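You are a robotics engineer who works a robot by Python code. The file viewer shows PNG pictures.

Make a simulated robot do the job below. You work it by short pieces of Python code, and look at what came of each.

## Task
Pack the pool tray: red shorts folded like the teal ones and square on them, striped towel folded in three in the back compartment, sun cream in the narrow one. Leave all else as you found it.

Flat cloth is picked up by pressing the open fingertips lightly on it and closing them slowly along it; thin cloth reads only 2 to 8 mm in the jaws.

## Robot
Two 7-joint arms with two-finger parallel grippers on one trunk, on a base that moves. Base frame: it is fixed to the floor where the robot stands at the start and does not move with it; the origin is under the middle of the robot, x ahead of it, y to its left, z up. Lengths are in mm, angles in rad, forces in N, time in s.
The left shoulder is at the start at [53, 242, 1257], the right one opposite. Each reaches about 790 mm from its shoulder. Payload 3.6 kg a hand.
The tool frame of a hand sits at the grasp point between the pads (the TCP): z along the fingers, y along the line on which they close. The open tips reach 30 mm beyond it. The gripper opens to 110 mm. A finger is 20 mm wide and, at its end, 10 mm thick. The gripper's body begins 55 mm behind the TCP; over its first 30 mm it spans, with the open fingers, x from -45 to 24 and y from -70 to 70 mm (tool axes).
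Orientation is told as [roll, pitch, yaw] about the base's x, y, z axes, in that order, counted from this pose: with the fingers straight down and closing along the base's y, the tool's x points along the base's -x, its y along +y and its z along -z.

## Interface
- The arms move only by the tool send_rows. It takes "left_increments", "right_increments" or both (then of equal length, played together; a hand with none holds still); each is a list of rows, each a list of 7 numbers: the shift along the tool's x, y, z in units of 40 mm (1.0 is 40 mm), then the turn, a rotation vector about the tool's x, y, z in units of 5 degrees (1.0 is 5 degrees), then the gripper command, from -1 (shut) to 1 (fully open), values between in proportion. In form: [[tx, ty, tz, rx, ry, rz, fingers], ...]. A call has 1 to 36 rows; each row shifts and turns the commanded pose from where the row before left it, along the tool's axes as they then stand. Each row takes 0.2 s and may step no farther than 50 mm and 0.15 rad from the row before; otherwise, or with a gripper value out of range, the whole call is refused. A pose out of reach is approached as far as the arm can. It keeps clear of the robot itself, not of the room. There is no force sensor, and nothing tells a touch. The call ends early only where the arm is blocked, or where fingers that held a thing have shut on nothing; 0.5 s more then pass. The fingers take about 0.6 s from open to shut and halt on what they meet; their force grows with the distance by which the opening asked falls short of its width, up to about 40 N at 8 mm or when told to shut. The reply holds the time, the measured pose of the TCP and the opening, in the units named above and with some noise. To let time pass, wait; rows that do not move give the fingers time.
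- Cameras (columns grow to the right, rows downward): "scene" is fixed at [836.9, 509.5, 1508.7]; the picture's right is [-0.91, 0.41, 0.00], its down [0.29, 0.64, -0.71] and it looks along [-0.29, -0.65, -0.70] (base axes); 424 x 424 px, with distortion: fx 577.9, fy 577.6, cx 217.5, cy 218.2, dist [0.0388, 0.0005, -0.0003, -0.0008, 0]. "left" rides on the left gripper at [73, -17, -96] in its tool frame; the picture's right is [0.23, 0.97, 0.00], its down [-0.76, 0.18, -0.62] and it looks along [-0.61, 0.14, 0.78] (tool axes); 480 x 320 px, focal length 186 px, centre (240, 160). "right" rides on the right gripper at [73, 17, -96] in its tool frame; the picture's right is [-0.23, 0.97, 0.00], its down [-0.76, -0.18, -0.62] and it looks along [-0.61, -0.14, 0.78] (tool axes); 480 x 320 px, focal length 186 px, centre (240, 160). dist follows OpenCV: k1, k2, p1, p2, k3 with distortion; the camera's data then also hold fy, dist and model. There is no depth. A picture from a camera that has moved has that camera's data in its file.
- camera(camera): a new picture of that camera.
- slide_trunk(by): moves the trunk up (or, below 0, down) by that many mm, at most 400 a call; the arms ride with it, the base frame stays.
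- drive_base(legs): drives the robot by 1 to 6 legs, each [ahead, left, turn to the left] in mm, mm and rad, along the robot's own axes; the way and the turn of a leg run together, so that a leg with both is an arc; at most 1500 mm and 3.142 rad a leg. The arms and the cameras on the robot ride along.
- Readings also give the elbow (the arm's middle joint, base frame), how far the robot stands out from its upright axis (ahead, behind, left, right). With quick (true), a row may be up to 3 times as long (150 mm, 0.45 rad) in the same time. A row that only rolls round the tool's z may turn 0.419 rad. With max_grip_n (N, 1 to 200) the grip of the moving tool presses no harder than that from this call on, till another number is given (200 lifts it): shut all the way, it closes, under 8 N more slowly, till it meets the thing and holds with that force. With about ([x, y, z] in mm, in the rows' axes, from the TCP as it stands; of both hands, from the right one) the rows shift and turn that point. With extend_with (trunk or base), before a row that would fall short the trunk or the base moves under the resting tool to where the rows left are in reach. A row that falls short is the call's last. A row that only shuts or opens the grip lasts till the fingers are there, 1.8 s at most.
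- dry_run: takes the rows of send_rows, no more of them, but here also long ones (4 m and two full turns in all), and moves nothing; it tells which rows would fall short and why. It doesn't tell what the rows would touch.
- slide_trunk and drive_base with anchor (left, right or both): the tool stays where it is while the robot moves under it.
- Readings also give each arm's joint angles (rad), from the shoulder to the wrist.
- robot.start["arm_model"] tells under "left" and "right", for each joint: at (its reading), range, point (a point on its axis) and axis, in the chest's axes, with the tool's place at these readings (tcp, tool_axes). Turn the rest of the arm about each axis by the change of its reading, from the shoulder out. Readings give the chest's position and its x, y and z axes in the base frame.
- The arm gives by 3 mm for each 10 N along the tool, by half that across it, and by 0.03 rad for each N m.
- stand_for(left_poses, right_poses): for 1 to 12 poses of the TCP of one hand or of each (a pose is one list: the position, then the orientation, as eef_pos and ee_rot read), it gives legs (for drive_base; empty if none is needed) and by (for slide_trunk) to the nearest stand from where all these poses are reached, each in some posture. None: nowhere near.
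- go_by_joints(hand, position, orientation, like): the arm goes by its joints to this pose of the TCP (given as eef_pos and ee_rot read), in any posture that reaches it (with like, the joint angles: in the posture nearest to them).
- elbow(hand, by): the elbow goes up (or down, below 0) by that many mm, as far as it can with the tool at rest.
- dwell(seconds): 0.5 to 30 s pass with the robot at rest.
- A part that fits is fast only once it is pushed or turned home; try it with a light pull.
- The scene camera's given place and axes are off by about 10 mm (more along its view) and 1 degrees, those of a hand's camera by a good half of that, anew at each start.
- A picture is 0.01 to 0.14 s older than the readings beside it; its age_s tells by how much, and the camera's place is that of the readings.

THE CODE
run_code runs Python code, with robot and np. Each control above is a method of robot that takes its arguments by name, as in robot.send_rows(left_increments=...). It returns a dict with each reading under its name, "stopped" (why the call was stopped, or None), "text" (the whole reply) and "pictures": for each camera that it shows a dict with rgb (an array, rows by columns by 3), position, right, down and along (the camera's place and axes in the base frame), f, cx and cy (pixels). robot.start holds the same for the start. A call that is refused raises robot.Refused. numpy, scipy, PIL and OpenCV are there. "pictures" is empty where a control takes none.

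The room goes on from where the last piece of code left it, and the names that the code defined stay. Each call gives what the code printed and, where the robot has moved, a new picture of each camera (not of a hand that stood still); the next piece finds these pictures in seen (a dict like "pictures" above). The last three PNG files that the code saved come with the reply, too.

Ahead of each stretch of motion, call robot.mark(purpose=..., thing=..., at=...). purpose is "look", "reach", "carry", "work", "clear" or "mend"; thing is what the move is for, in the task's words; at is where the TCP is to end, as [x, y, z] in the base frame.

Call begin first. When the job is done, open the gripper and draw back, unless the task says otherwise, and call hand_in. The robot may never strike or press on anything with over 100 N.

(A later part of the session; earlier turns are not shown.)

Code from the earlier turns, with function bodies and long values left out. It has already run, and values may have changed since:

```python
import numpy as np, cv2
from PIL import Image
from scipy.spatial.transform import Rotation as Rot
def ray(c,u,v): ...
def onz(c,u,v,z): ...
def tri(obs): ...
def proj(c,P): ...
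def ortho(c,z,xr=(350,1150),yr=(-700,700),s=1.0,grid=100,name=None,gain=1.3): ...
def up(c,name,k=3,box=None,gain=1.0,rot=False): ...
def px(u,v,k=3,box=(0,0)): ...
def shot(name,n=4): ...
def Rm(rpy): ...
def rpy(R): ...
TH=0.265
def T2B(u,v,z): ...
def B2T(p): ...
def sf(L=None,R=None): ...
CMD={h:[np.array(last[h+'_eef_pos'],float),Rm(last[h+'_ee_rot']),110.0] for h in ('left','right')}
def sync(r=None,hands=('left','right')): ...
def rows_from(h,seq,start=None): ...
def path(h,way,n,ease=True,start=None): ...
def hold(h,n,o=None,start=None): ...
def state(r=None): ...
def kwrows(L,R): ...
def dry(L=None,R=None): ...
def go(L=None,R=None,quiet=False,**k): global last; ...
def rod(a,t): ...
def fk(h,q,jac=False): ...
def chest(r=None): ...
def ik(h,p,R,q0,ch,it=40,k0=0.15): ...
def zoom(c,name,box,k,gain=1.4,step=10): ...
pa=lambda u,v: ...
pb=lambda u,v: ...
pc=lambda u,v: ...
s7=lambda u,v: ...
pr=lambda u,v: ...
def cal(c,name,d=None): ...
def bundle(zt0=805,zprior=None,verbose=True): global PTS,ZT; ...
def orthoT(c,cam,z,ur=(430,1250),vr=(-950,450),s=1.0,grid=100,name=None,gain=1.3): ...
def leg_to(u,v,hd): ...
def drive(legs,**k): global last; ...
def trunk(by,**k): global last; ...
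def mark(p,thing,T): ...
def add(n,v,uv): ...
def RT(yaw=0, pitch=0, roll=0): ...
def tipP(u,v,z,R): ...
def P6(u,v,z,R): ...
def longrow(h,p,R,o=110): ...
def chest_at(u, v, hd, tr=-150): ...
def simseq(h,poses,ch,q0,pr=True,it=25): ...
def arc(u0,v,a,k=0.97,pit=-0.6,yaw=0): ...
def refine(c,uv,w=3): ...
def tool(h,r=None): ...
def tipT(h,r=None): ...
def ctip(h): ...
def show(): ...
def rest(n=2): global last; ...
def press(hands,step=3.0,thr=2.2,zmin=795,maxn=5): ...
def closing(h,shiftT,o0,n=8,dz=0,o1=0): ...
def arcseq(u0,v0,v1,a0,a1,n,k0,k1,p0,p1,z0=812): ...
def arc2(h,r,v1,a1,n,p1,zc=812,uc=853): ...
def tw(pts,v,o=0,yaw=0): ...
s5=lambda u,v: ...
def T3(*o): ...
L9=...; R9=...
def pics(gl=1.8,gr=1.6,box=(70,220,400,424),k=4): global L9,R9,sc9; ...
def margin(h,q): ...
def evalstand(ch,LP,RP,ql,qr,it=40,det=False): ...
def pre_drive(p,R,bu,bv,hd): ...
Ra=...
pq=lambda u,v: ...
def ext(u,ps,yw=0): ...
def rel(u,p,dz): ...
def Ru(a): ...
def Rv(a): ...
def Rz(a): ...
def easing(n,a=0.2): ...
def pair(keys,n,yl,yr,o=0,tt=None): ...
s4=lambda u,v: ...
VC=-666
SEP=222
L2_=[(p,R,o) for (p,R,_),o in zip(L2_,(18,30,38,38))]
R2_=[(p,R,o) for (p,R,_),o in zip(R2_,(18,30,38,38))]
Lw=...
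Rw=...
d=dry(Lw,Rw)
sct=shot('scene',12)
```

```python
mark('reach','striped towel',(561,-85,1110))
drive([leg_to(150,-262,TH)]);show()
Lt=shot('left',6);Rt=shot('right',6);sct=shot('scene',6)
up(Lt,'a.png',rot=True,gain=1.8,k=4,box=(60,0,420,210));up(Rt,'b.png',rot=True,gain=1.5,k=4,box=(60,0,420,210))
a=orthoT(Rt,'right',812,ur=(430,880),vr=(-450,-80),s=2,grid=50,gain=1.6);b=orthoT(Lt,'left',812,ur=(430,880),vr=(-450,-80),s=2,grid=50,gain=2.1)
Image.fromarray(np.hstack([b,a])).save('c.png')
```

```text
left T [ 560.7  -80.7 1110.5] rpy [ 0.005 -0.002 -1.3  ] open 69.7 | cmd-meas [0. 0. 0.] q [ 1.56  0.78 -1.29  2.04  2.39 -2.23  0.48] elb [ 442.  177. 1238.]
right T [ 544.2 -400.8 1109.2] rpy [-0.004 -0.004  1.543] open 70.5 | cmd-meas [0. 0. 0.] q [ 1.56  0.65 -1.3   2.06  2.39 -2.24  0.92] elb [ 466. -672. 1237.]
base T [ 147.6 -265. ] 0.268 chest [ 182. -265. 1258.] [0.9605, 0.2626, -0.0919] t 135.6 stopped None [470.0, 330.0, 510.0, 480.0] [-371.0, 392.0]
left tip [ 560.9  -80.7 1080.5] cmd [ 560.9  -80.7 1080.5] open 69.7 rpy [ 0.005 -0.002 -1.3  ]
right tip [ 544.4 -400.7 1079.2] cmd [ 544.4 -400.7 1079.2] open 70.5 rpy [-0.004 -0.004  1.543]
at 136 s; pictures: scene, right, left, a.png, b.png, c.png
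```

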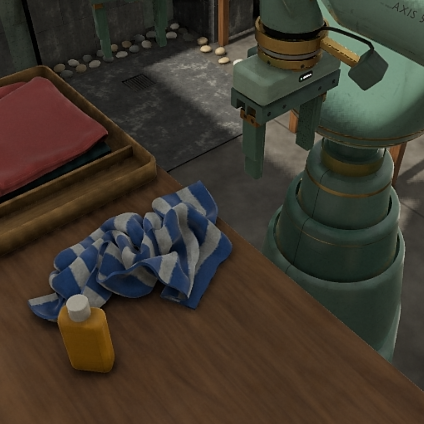

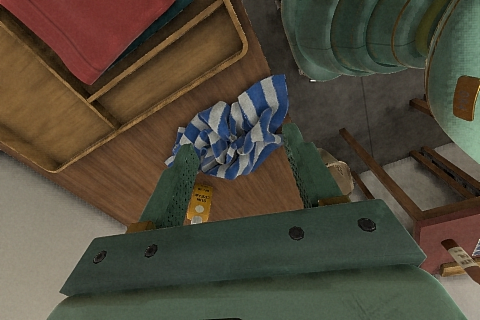

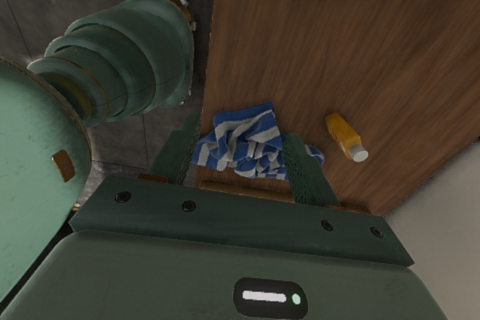

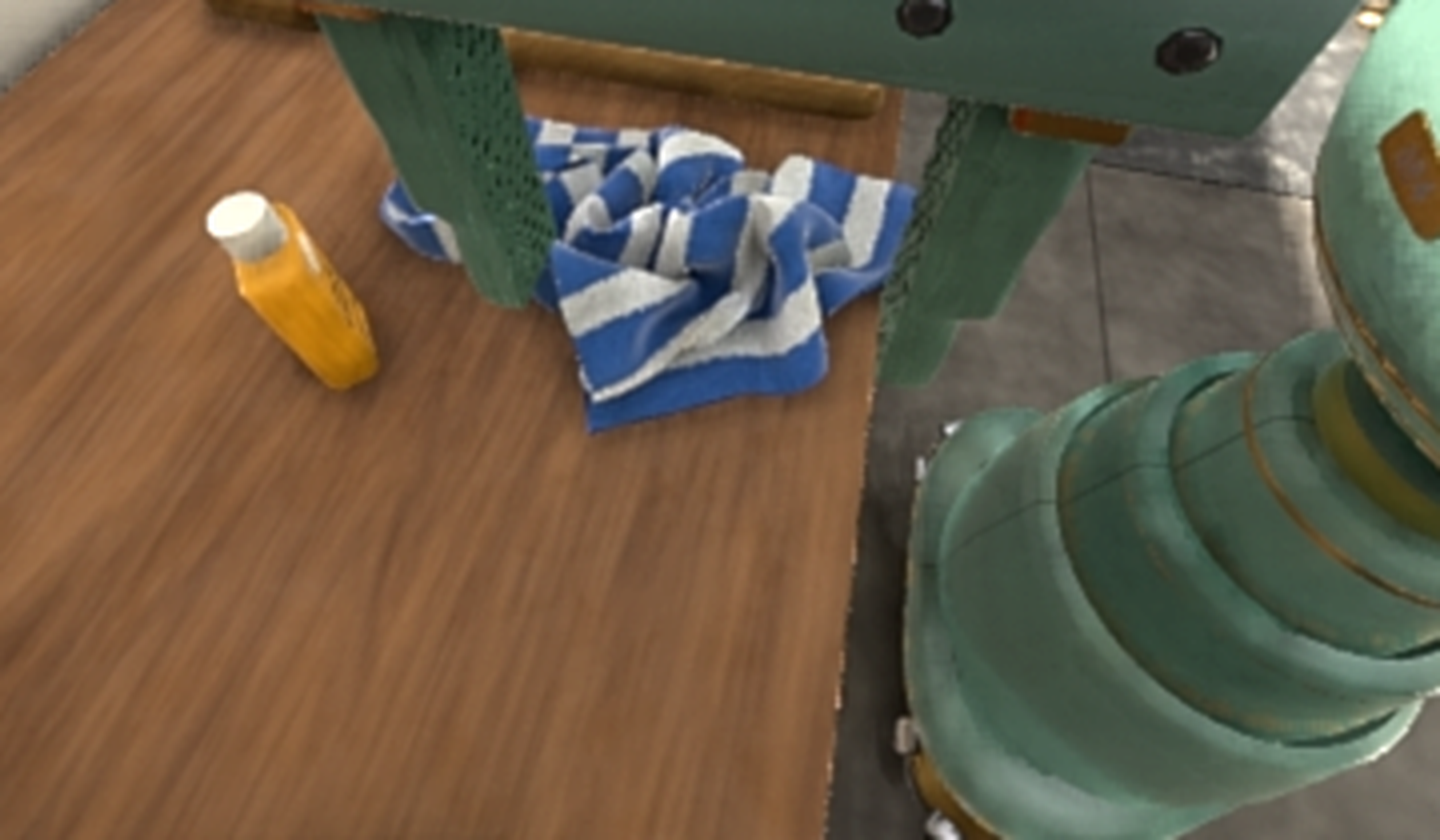

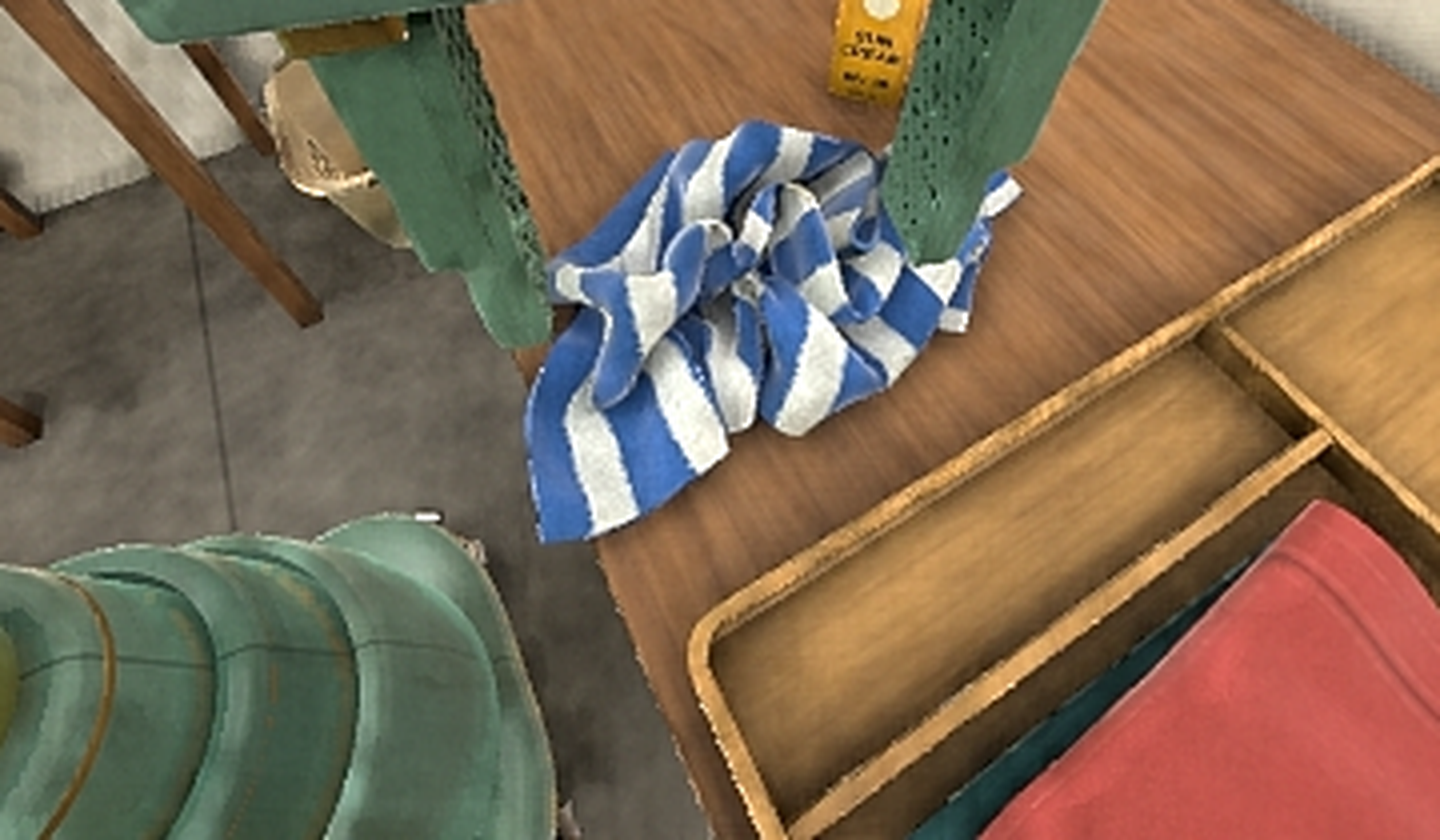

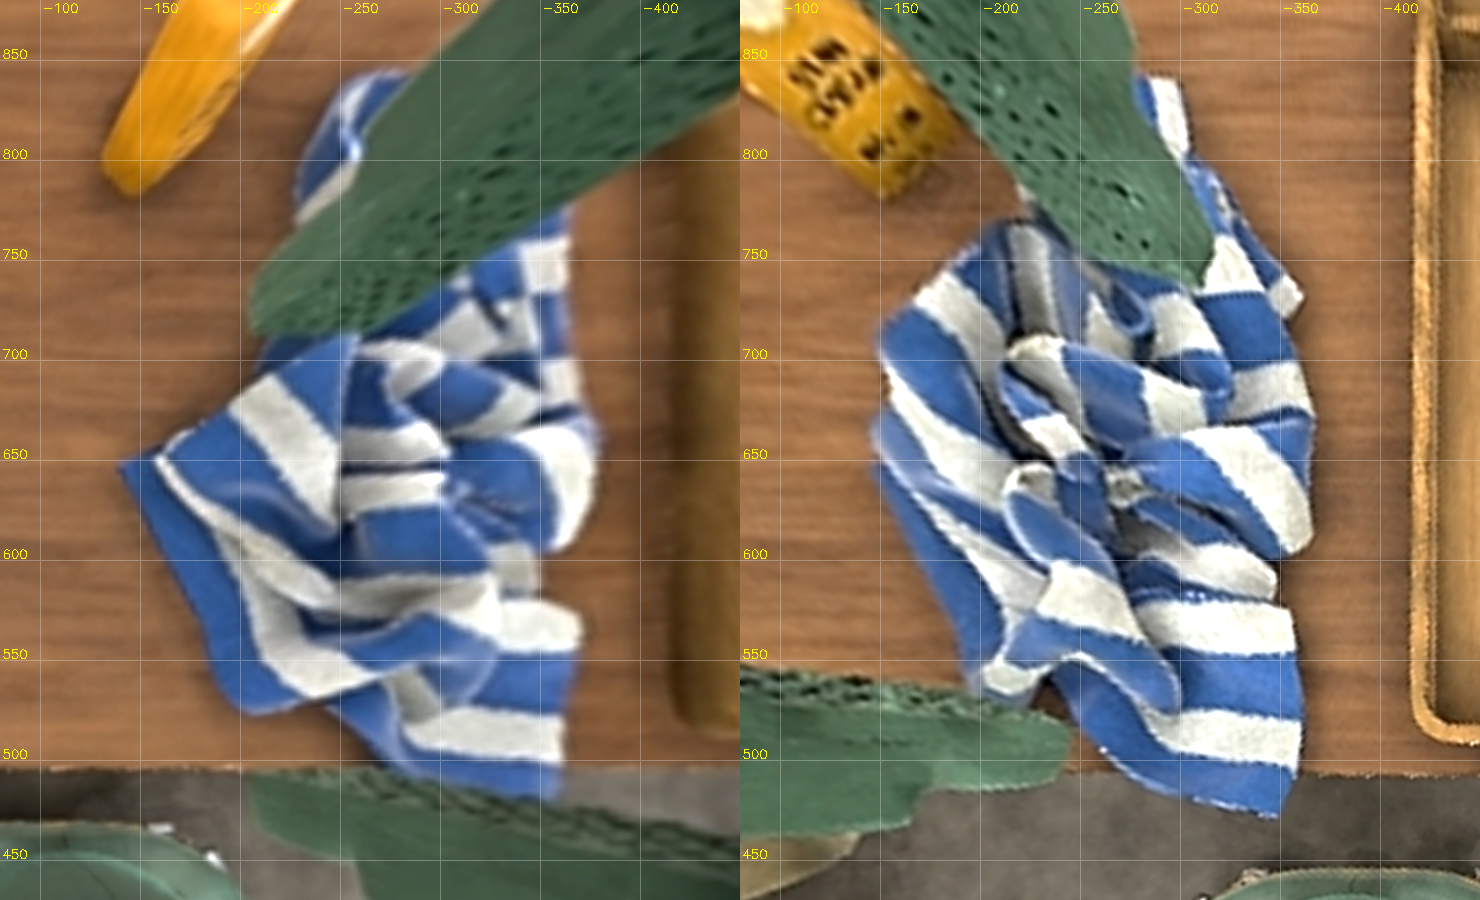

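```python
cL=cal(Lt,'left');cR=cal(Rt,'right');cs=cal(sct,'scene')
p4=lambda u,v:px(1439-u,839-v,4,(60,0));s7b=lambda u,v:px(u,v,7,(20,170))
print('A',T3((cR,*p4(541,542)),(cs,*s7b(1259,70))))
print('A stripe1 side',T3((cR,*p4(594,536)),(cs,*s7b(1176,122)),(cL,*p4(893,181))))
print('A stripe2 side',T3((cR,*p4(640,515)),(cs,*s7b(1092,158)),(cL,*p4(858,176))))
print('B',T3((cL,*p4(589,434)),(cs,*s7b(1226,975))))
print('pleat tip',T3((cL,*p4(594,401)),(cs,*s7b(1181,897))))
print('AB kink',T3((cL,*p4(740,393)),(cs,*s7b(1400,655))))
print('AB fold',T3((cL,*p4(826,375)),(cs,*s7b(1487,530))))
for z in (100,150,200):
    print(z,[B2T(onz(cL,*p4(*uv),z)).round()[:2].tolist() for uv in [(905,620),(920,480),(950,428),(1010,407),(900,735),(935,825)]])
```

```text
A (array([ 472.3, -351.3,  821.6]), [0.1, 0.1])
A stripe1 side (array([ 495.8, -358.4,  813.2]), [0.5, 1.5, 1.6])
A stripe2 side (array([ 520.2, -360.4,  812.2]), [0.7, 1.0, 1.5])
B (array([ 647.5, -139.5,  811. ]), [1.1, 1.1])
pleat tip (array([ 647.7, -153.8,  823.3]), [1.0, 1.0])
AB kink (array([ 569.3, -177.4,  820.9]), [0.7, 0.7])
AB fold (array([ 522.6, -204.1,  807.8]), [0.8, 0.8])
100 [[344.0, -231.0], [336.0, -419.0], [296.0, -509.0], [205.0, -565.0], [341.0, -105.0], [296.0, -30.0]]
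150 [[353.0, -221.0], [345.0, -401.0], [307.0, -487.0], [220.0, -540.0], [350.0, -100.0], [307.0, -28.0]]
200 [[362.0, -210.0], [354.0, -382.0], [318.0, -464.0], [235.0, -514.0], [359.0, -96.0], [318.0, -27.0]]
at 136 s; pictures: none, as the robot has not moved
```

```python
nB=np.array([0.435,-0.90]);eB=np.array([622.3,-151.7]);nA=np.array([0.97,-0.25]);eA=np.array([478,-326.])
RL=Rot.from_rotvec(0.04*T2B(-0.90,-0.435,0)).as_matrix()@RT(np.radians(-154.2));RR=RT(np.radians(75.5))
print('left y axis',B2T(RL[:,1]).round(2))
pb_=lambda d,z:tipP(*(eB+nB*d),z,RL);pa_=lambda d,z:tipP(*(eA+nA*d),z,RR)
Lw=path('left',[(pb_(-22,900),RL,52),(pb_(-18,835),RL,52),(pb_(-16,813),RL,52)],16)
Rw=path('right',[(pa_(10,900),RR,52),(pa_(10,830),RR,52)],16)
Lw+=path('left',[(pb_(10,811),RL,52)],4,start=Lw[-1]);Rw+=path('right',[(pa_(10,812),RR,52)],4,start=Rw[-1])
d=dry(Lw,Rw)
if 'every row' in d['text']:
    mark('reach','striped towel',B2T(Lw[-1][0]))
    go(Lw,Rw,quiet=True);show();pics(box=(60,130,300,350),k=5)
```

```text
left y axis [ 0.43 -0.9   0.04]
every row is in reach
left tip [ 625.7 -159.4  810.8] cmd [ 626.6 -160.7  811. ] open 53.8 rpy [ 0.037 -0.003 -2.424]
right tip [ 487.6 -327.7  811.5] cmd [ 487.7 -328.5  812. ] open 52.4 rpy [-1.000e-03  3.000e-03  1.581e+00]
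at 140 s; pictures: scene, right, left, a.png, b.png, c.png
```

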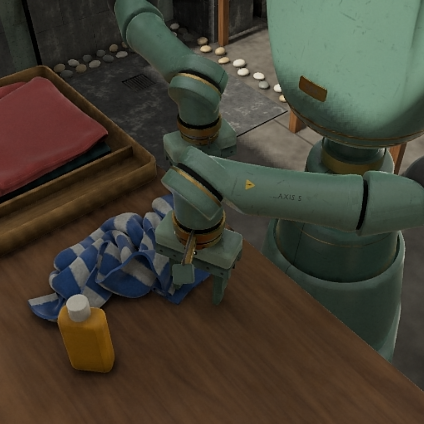

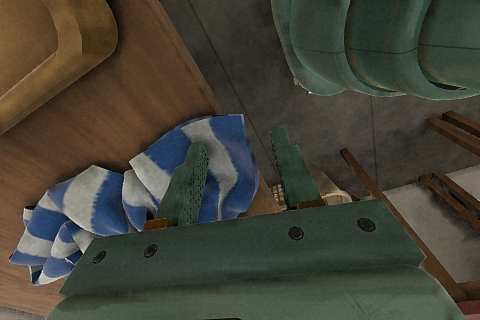

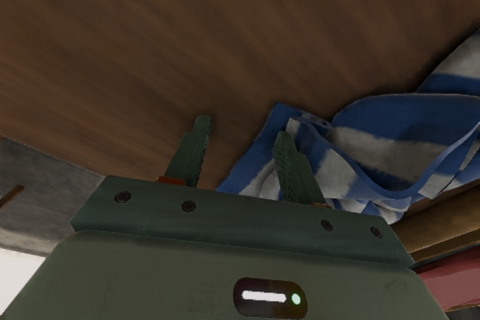

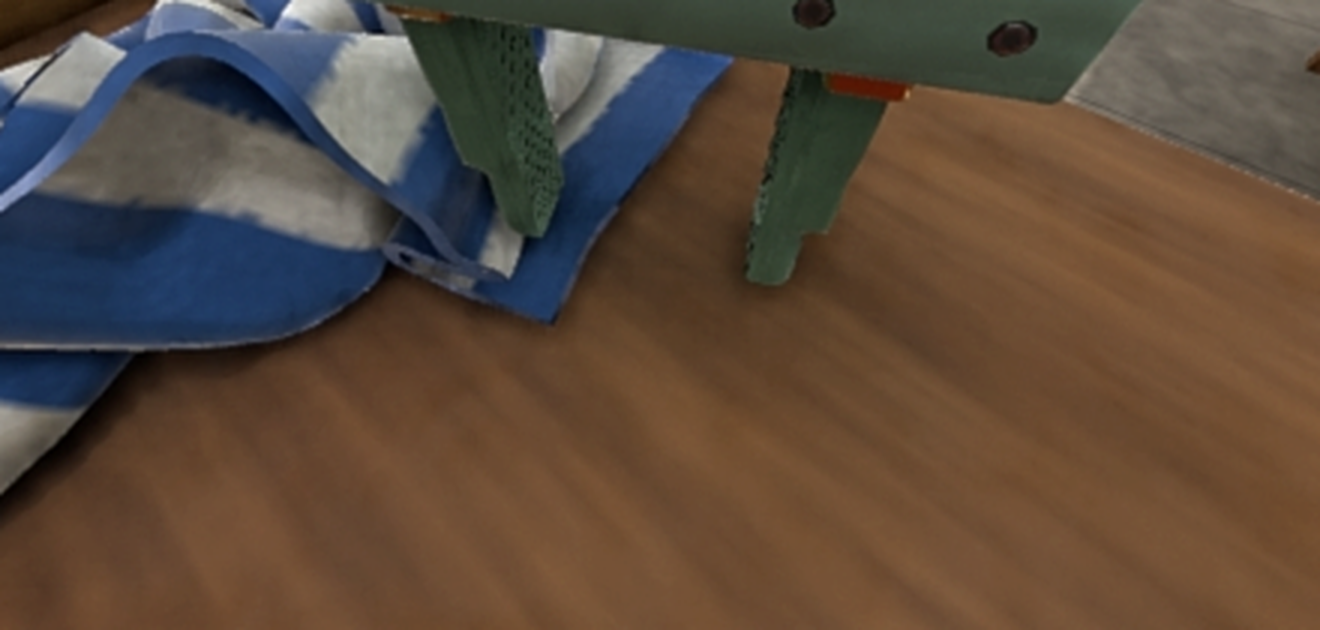

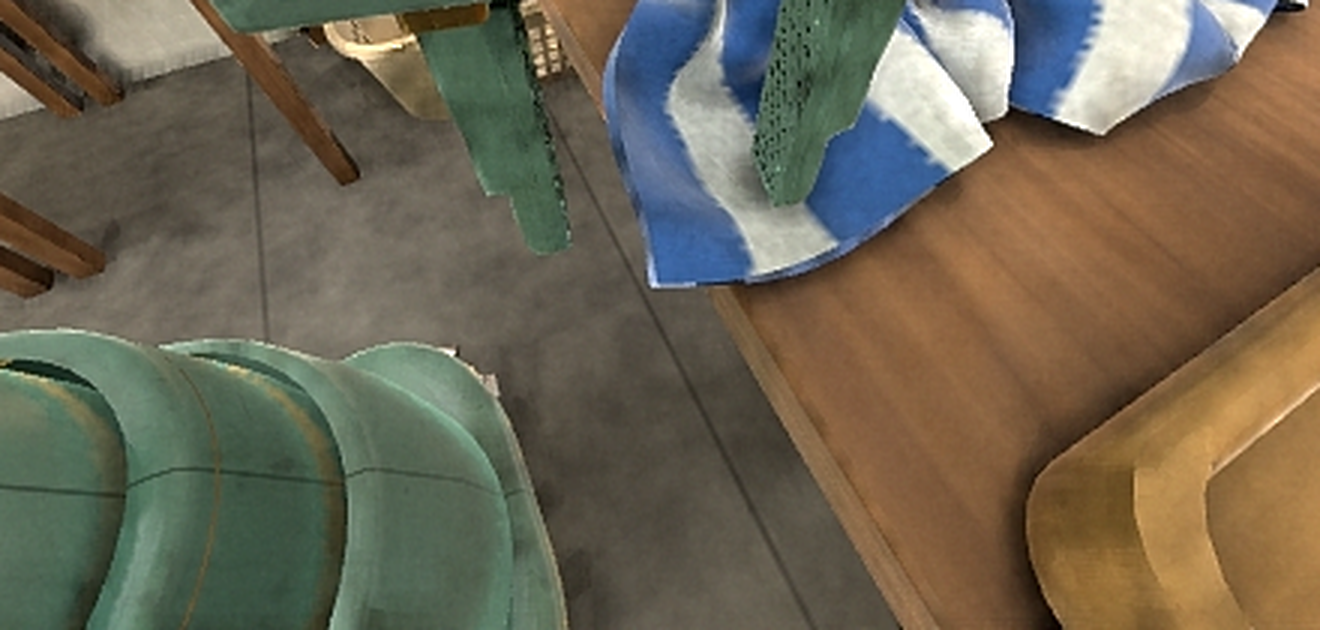

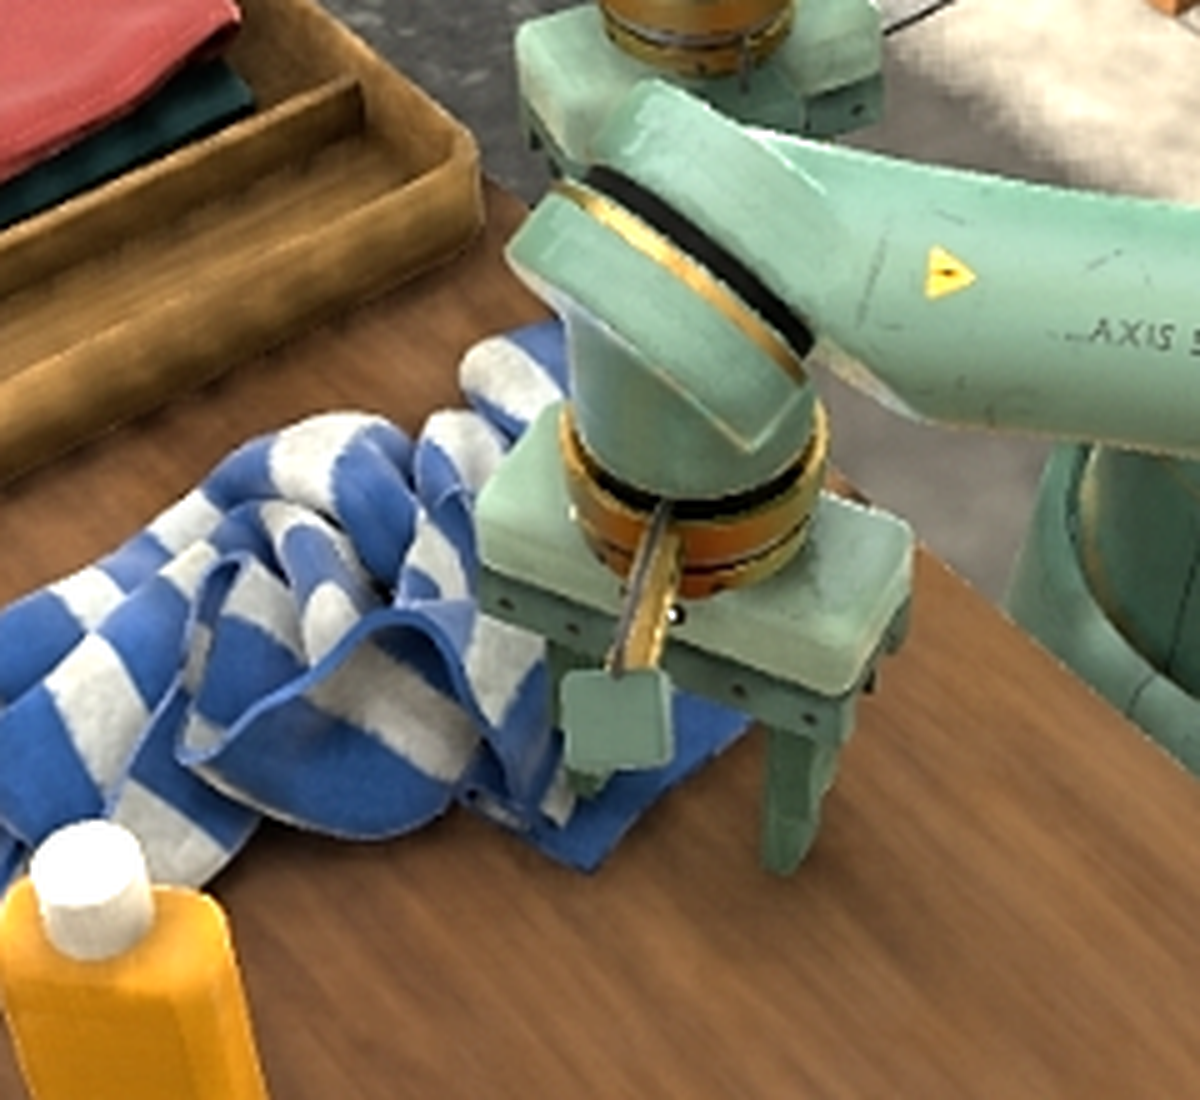

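```python
mark('mend','striped towel',B2T(pb_(-25,805)))
Lw=path('left',[(pb_(10,804,),RL,52)],3,ease=False);Lw+=Lw[-1:]
Lw+=path('left',[(pb_(-28,804),RL,52)],6,start=Lw[-1])
go(L=Lw,quiet=True);show()
L9=shot('left');up(L9,'a.png',rot=True,gain=2.0,k=4,box=(120,20,440,210))
```

```text
left tip [ 610.3 -127.9  805.8] cmd [ 610.1 -126.5  804. ] open 51.1 rpy [ 0.049 -0.003 -2.424]
right tip [ 487.4 -328.   811.8] cmd [ 487.7 -328.5  812. ] open 52.4 rpy [-1.000e-03  1.000e-03  1.581e+00]
at 142 s; pictures: scene, left, a.png
```

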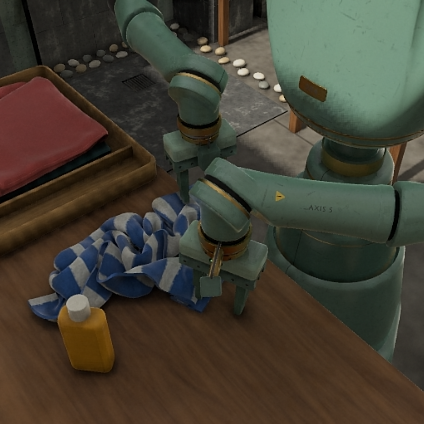

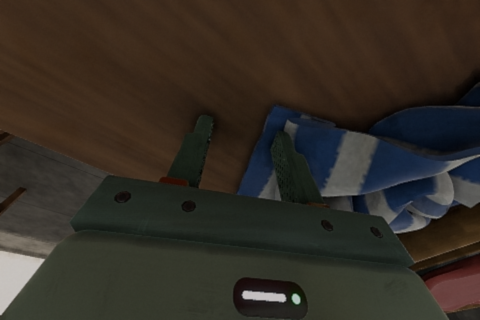

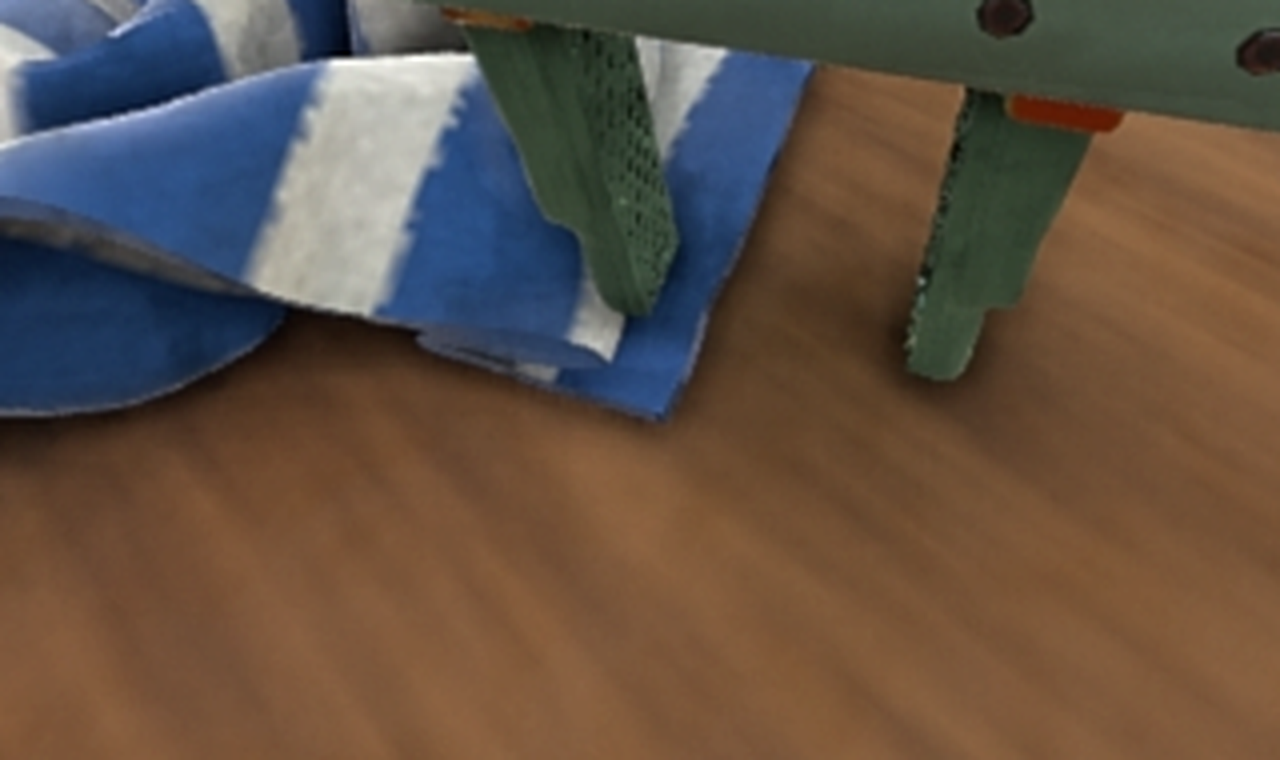

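```python
RL2=Rot.from_rotvec(0.075*T2B(-0.90,-0.435,0)).as_matrix()@RT(np.radians(-154.2))
mark('work','striped towel',B2T(pb_(-4,804)))
Lw=path('left',[(tipP(*(eB+nB*-28),803.5,RL2),RL2,52)],3,ease=False);Rw=path('right',[(pa_(10,803.5),RR,52)],3,ease=False)
go(Lw+Lw[-1:],Rw+Rw[-1:],quiet=True);show()
go(closing('left',(*(nB*24),0),52,n=8,dz=-0.5),closing('right',(*(nA*23),0),52,n=8,dz=0),quiet=True);show()
L9=shot('left');R9=shot('right');up(L9,'a.png',rot=True,gain=2.0,k=5,box=(130,50,390,210));up(R9,'b.png',rot=True,gain=1.6,k=5,box=(100,50,360,210))
```

```text
left tip [ 609.9 -126.6  805.1] cmd [ 610.1 -126.5  803.5] open 51.1 rpy [ 0.078  0.005 -2.426]
right tip [ 487.7 -327.8  804.9] cmd [ 487.7 -328.5  803.5] open 52.4 rpy [-3.000e-03  1.000e-03  1.581e+00]
left tip [ 620.1 -147.   806. ] cmd [ 620.6 -148.1  803. ] open 5.7 rpy [ 0.077  0.004 -2.422]
right tip [ 508.5 -332.7  805.4] cmd [ 510.  -334.2  803.5] open 2.9 rpy [ 0.002 -0.002  1.584]
at 145 s; pictures: scene, right, left, a.png, b.png
```

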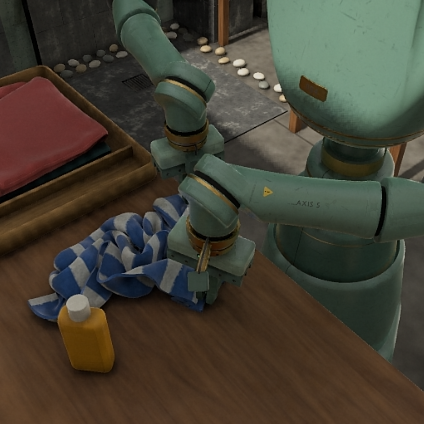

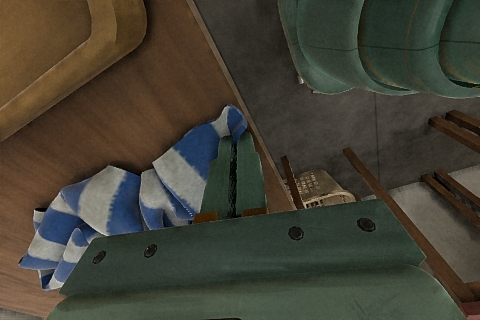

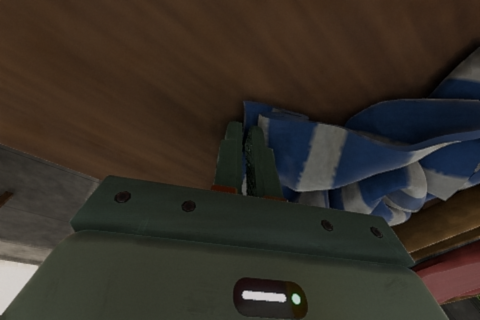

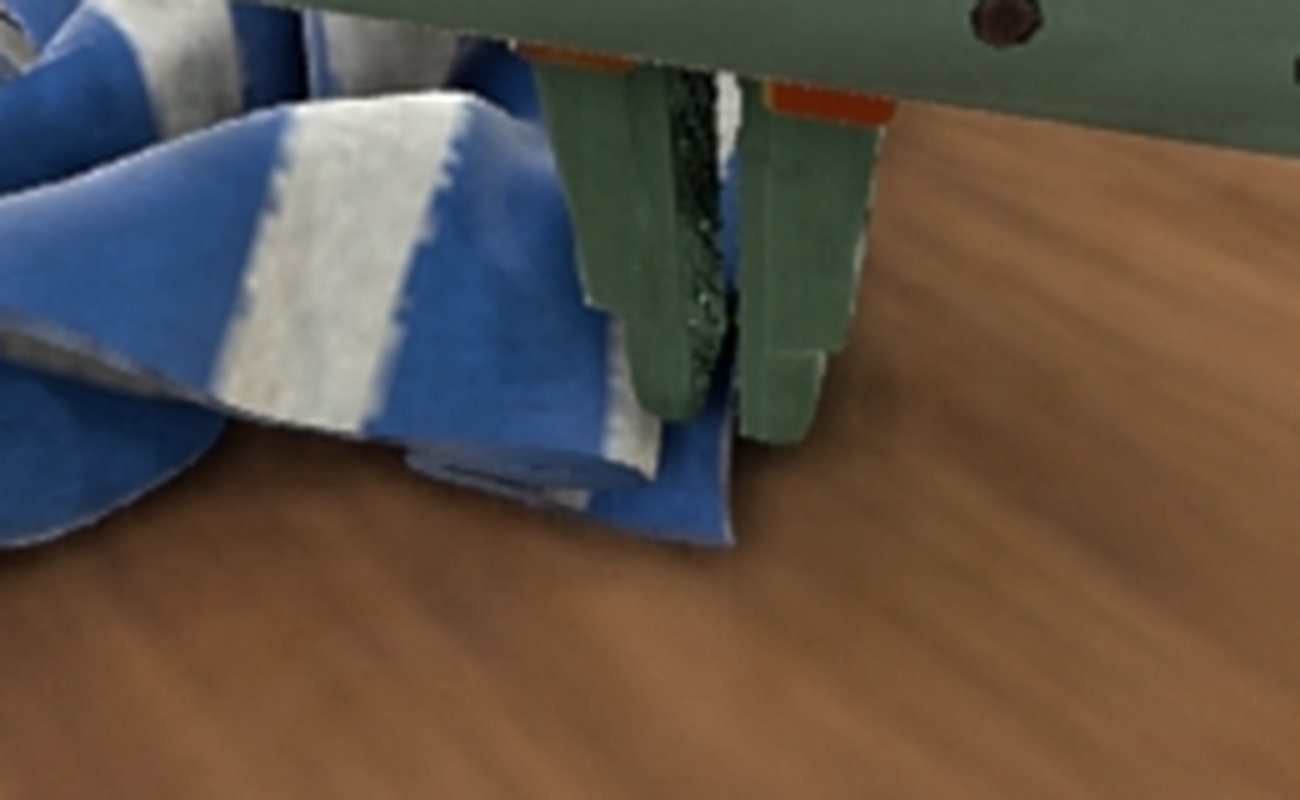

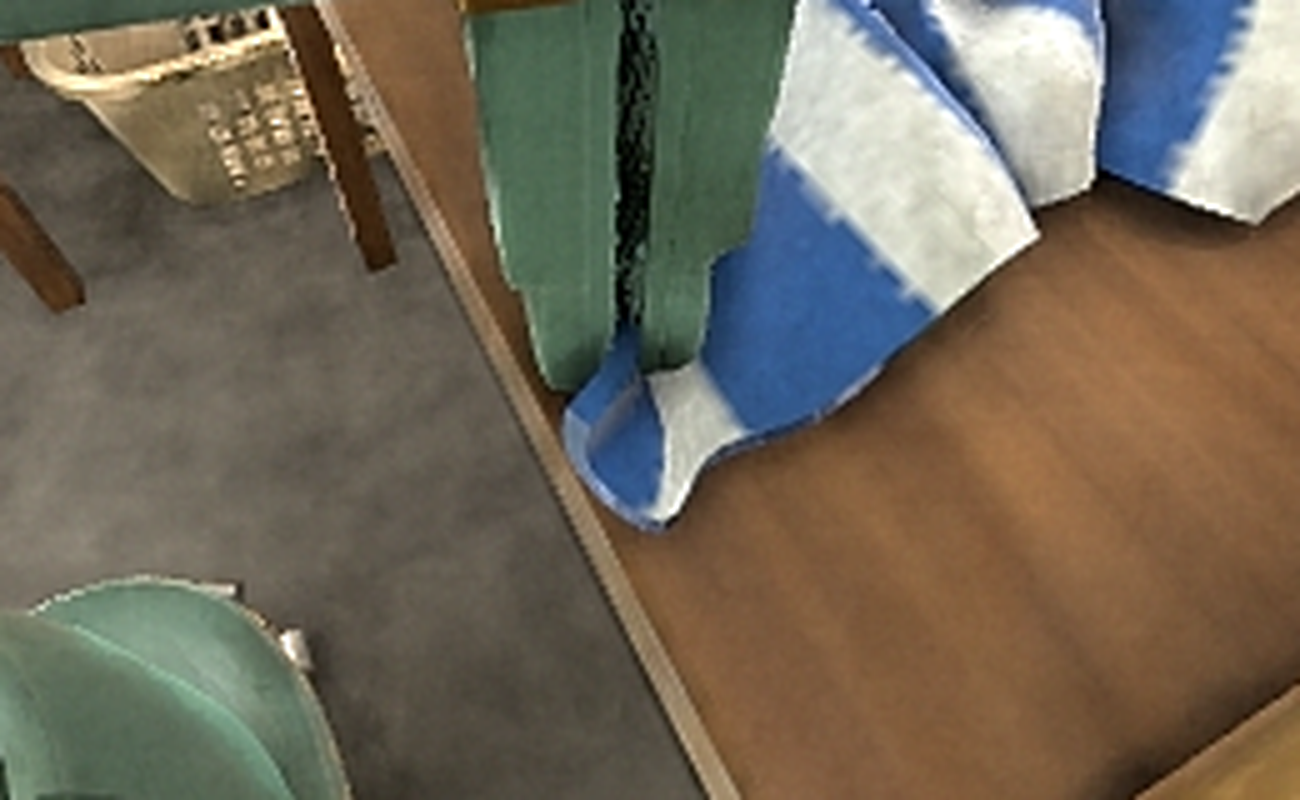

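```python
import inspect
state()
pics()
```

```text
left T [ 618.9 -145.   835.9] rpy [ 0.077  0.004 -2.422] open 5.7 | cmd-meas [ 0.9 -0.9 -3. ] q [ 0.75  0.35 -0.94  1.47  1.34 -1.9  -1.27] elb [ 398.   62. 1029.]
right T [ 508.6 -332.8  835.4] rpy [ 0.002 -0.002  1.584] open 2.9 | cmd-meas [ 1.7 -1.  -1.9] q [ 0.88  0.42 -1.4   1.79  1.45 -1.88  0.6 ] elb [ 415. -606. 1050.]
base T [ 147.7 -264.9] 0.268 chest [ 181. -264. 1258.] [0.9606, 0.2627, -0.0904] t 145.2 stopped None [550.0, 330.0, 400.0, 400.0] [-371.0, 392.0]
at 145 s; pictures: a.png, b.png, c.png
```

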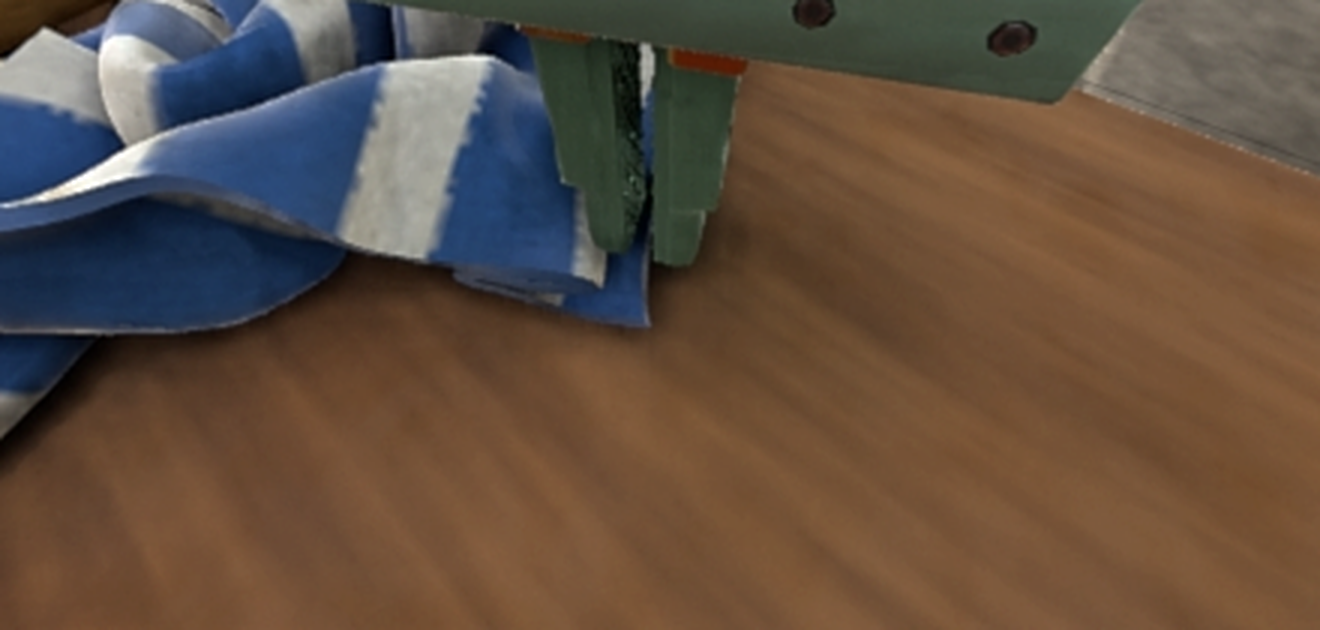

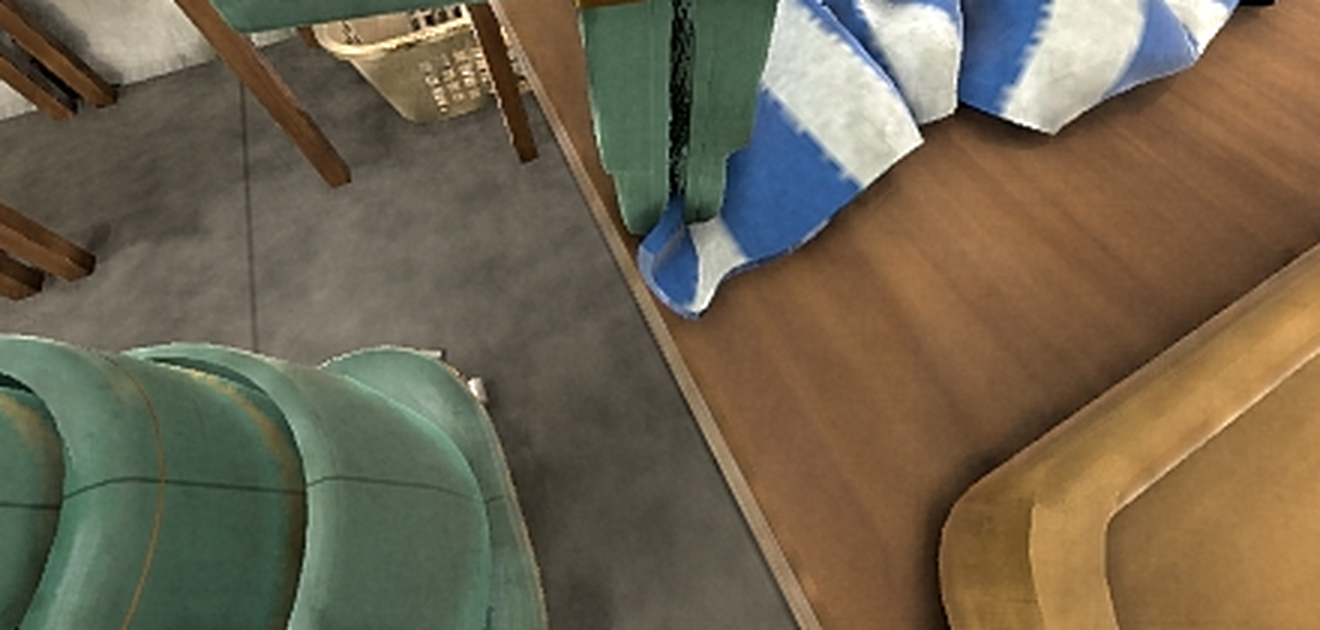

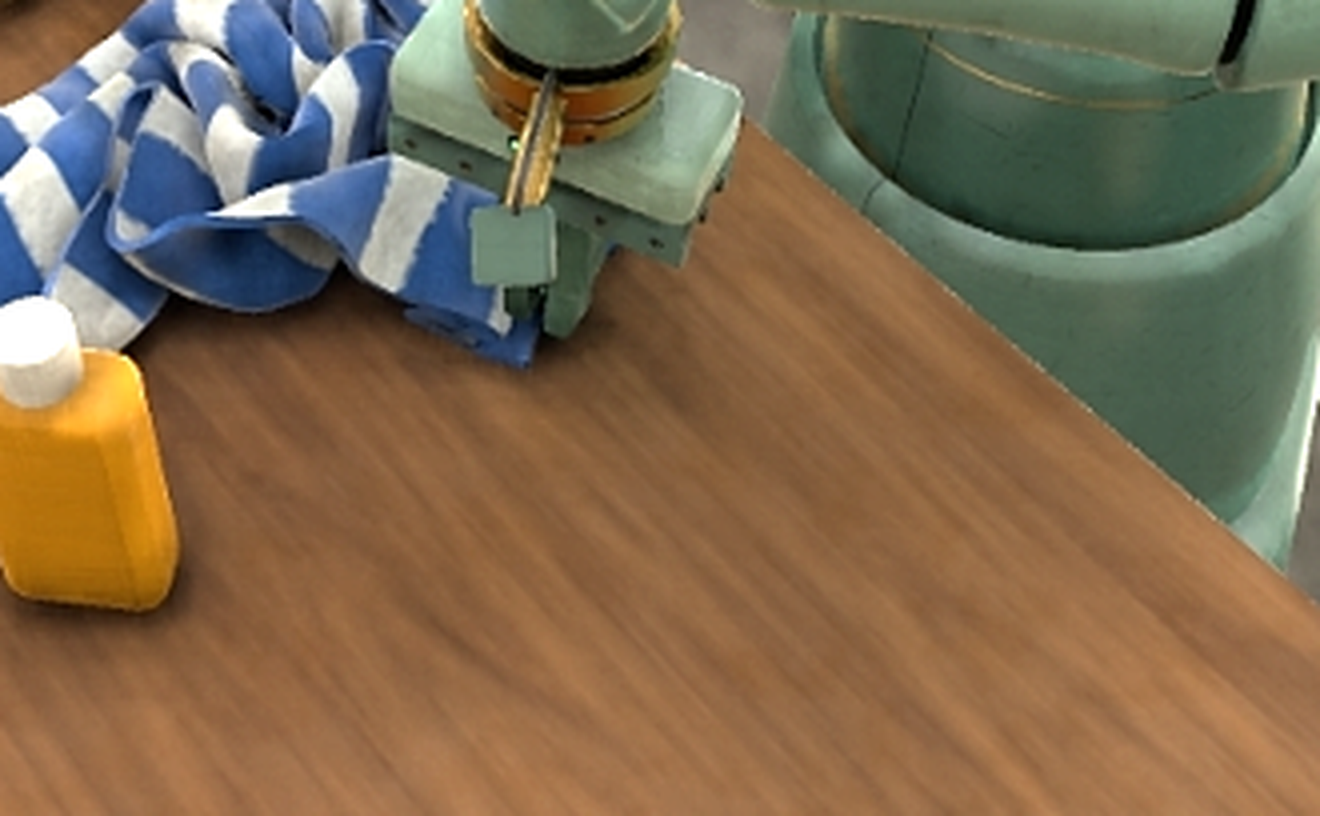

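```python
mark('work','striped towel',(619,-145,855))
p,R,_=CMD['left']
go(L=path('left',[(p+[0,0,22],R,0)],4))
pics()
```

```text
STOPPED time_s: 146.6
left_eef_pos: [635.4, 22.0, 851.0]
left_ee_rot: [0.075, 0.002, -2.422]
left_opening: 0.0
left_joint angles: [0.766, 0.36, -0.937, 1.51, 1.391, -1.953, -1.225]
left_elbow: [369.9, 169.1, 1033.0]
right_eef_pos: [578.4, -187.8, 835.8]
right_ee_rot: [0.002, 0.0, 1.583]
right_opening: 2.7
right_joint angles: [0.878, 0.419, -1.398, 1.792, 1.449, -1.887, 0.602]
right_elbow: [559.9, -476.1, 1050.9]
left joints allow a turn about the tool's z of: [1.745, -4.538]
trunk travel left (down, up): [-372.0, 392.0]
robot x, y, heading: [211.9, -217.0, 0.268]
stands out: [550.0, 330.0, 410.0, 400.0]
chest position: [244.6, -207.2, 1258.0]
chest axes: [[0.9606, 0.2626, -0.0913], [-0.2637, 0.9646, 0.0], [0.088, 0.0241, 0.9958]]
stopped in row 4 (left hand): the held thing left the tool; the commanded pose is now the measured one
left T [ 619.  -145.2  851. ] rpy [ 7.500e-02  2.000e-03 -2.422e+00] open 0.0 | cmd-meas [ 0.8 -0.7  3.9] q [ 0.77  0.36 -0.94  1.51  1.39 -1.95 -1.23] elb [ 401.   66. 1033.]
right T [ 509.  -332.7  835.8] rpy [0.002 0.    1.583] open 2.7 | cmd-meas [ 1.3 -1.2 -2.3] q [ 0.88  0.42 -1.4   1.79  1.45 -1.89  0.6 ] elb [ 416. -606. 1051.]
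base T [ 147.7 -264.9] 0.268 chest [ 182. -264. 1258.] [0.9606, 0.2626, -0.0913] t 146.6 stopped stopped in row 4 (left hand): the held thing left the tool; the commanded pose is now the measured one [550.0, 330.0, 410.0, 400.0] [-372.0, 392.0]
at 147 s; pictures: scene, left, a.png, b.png, c.png
```

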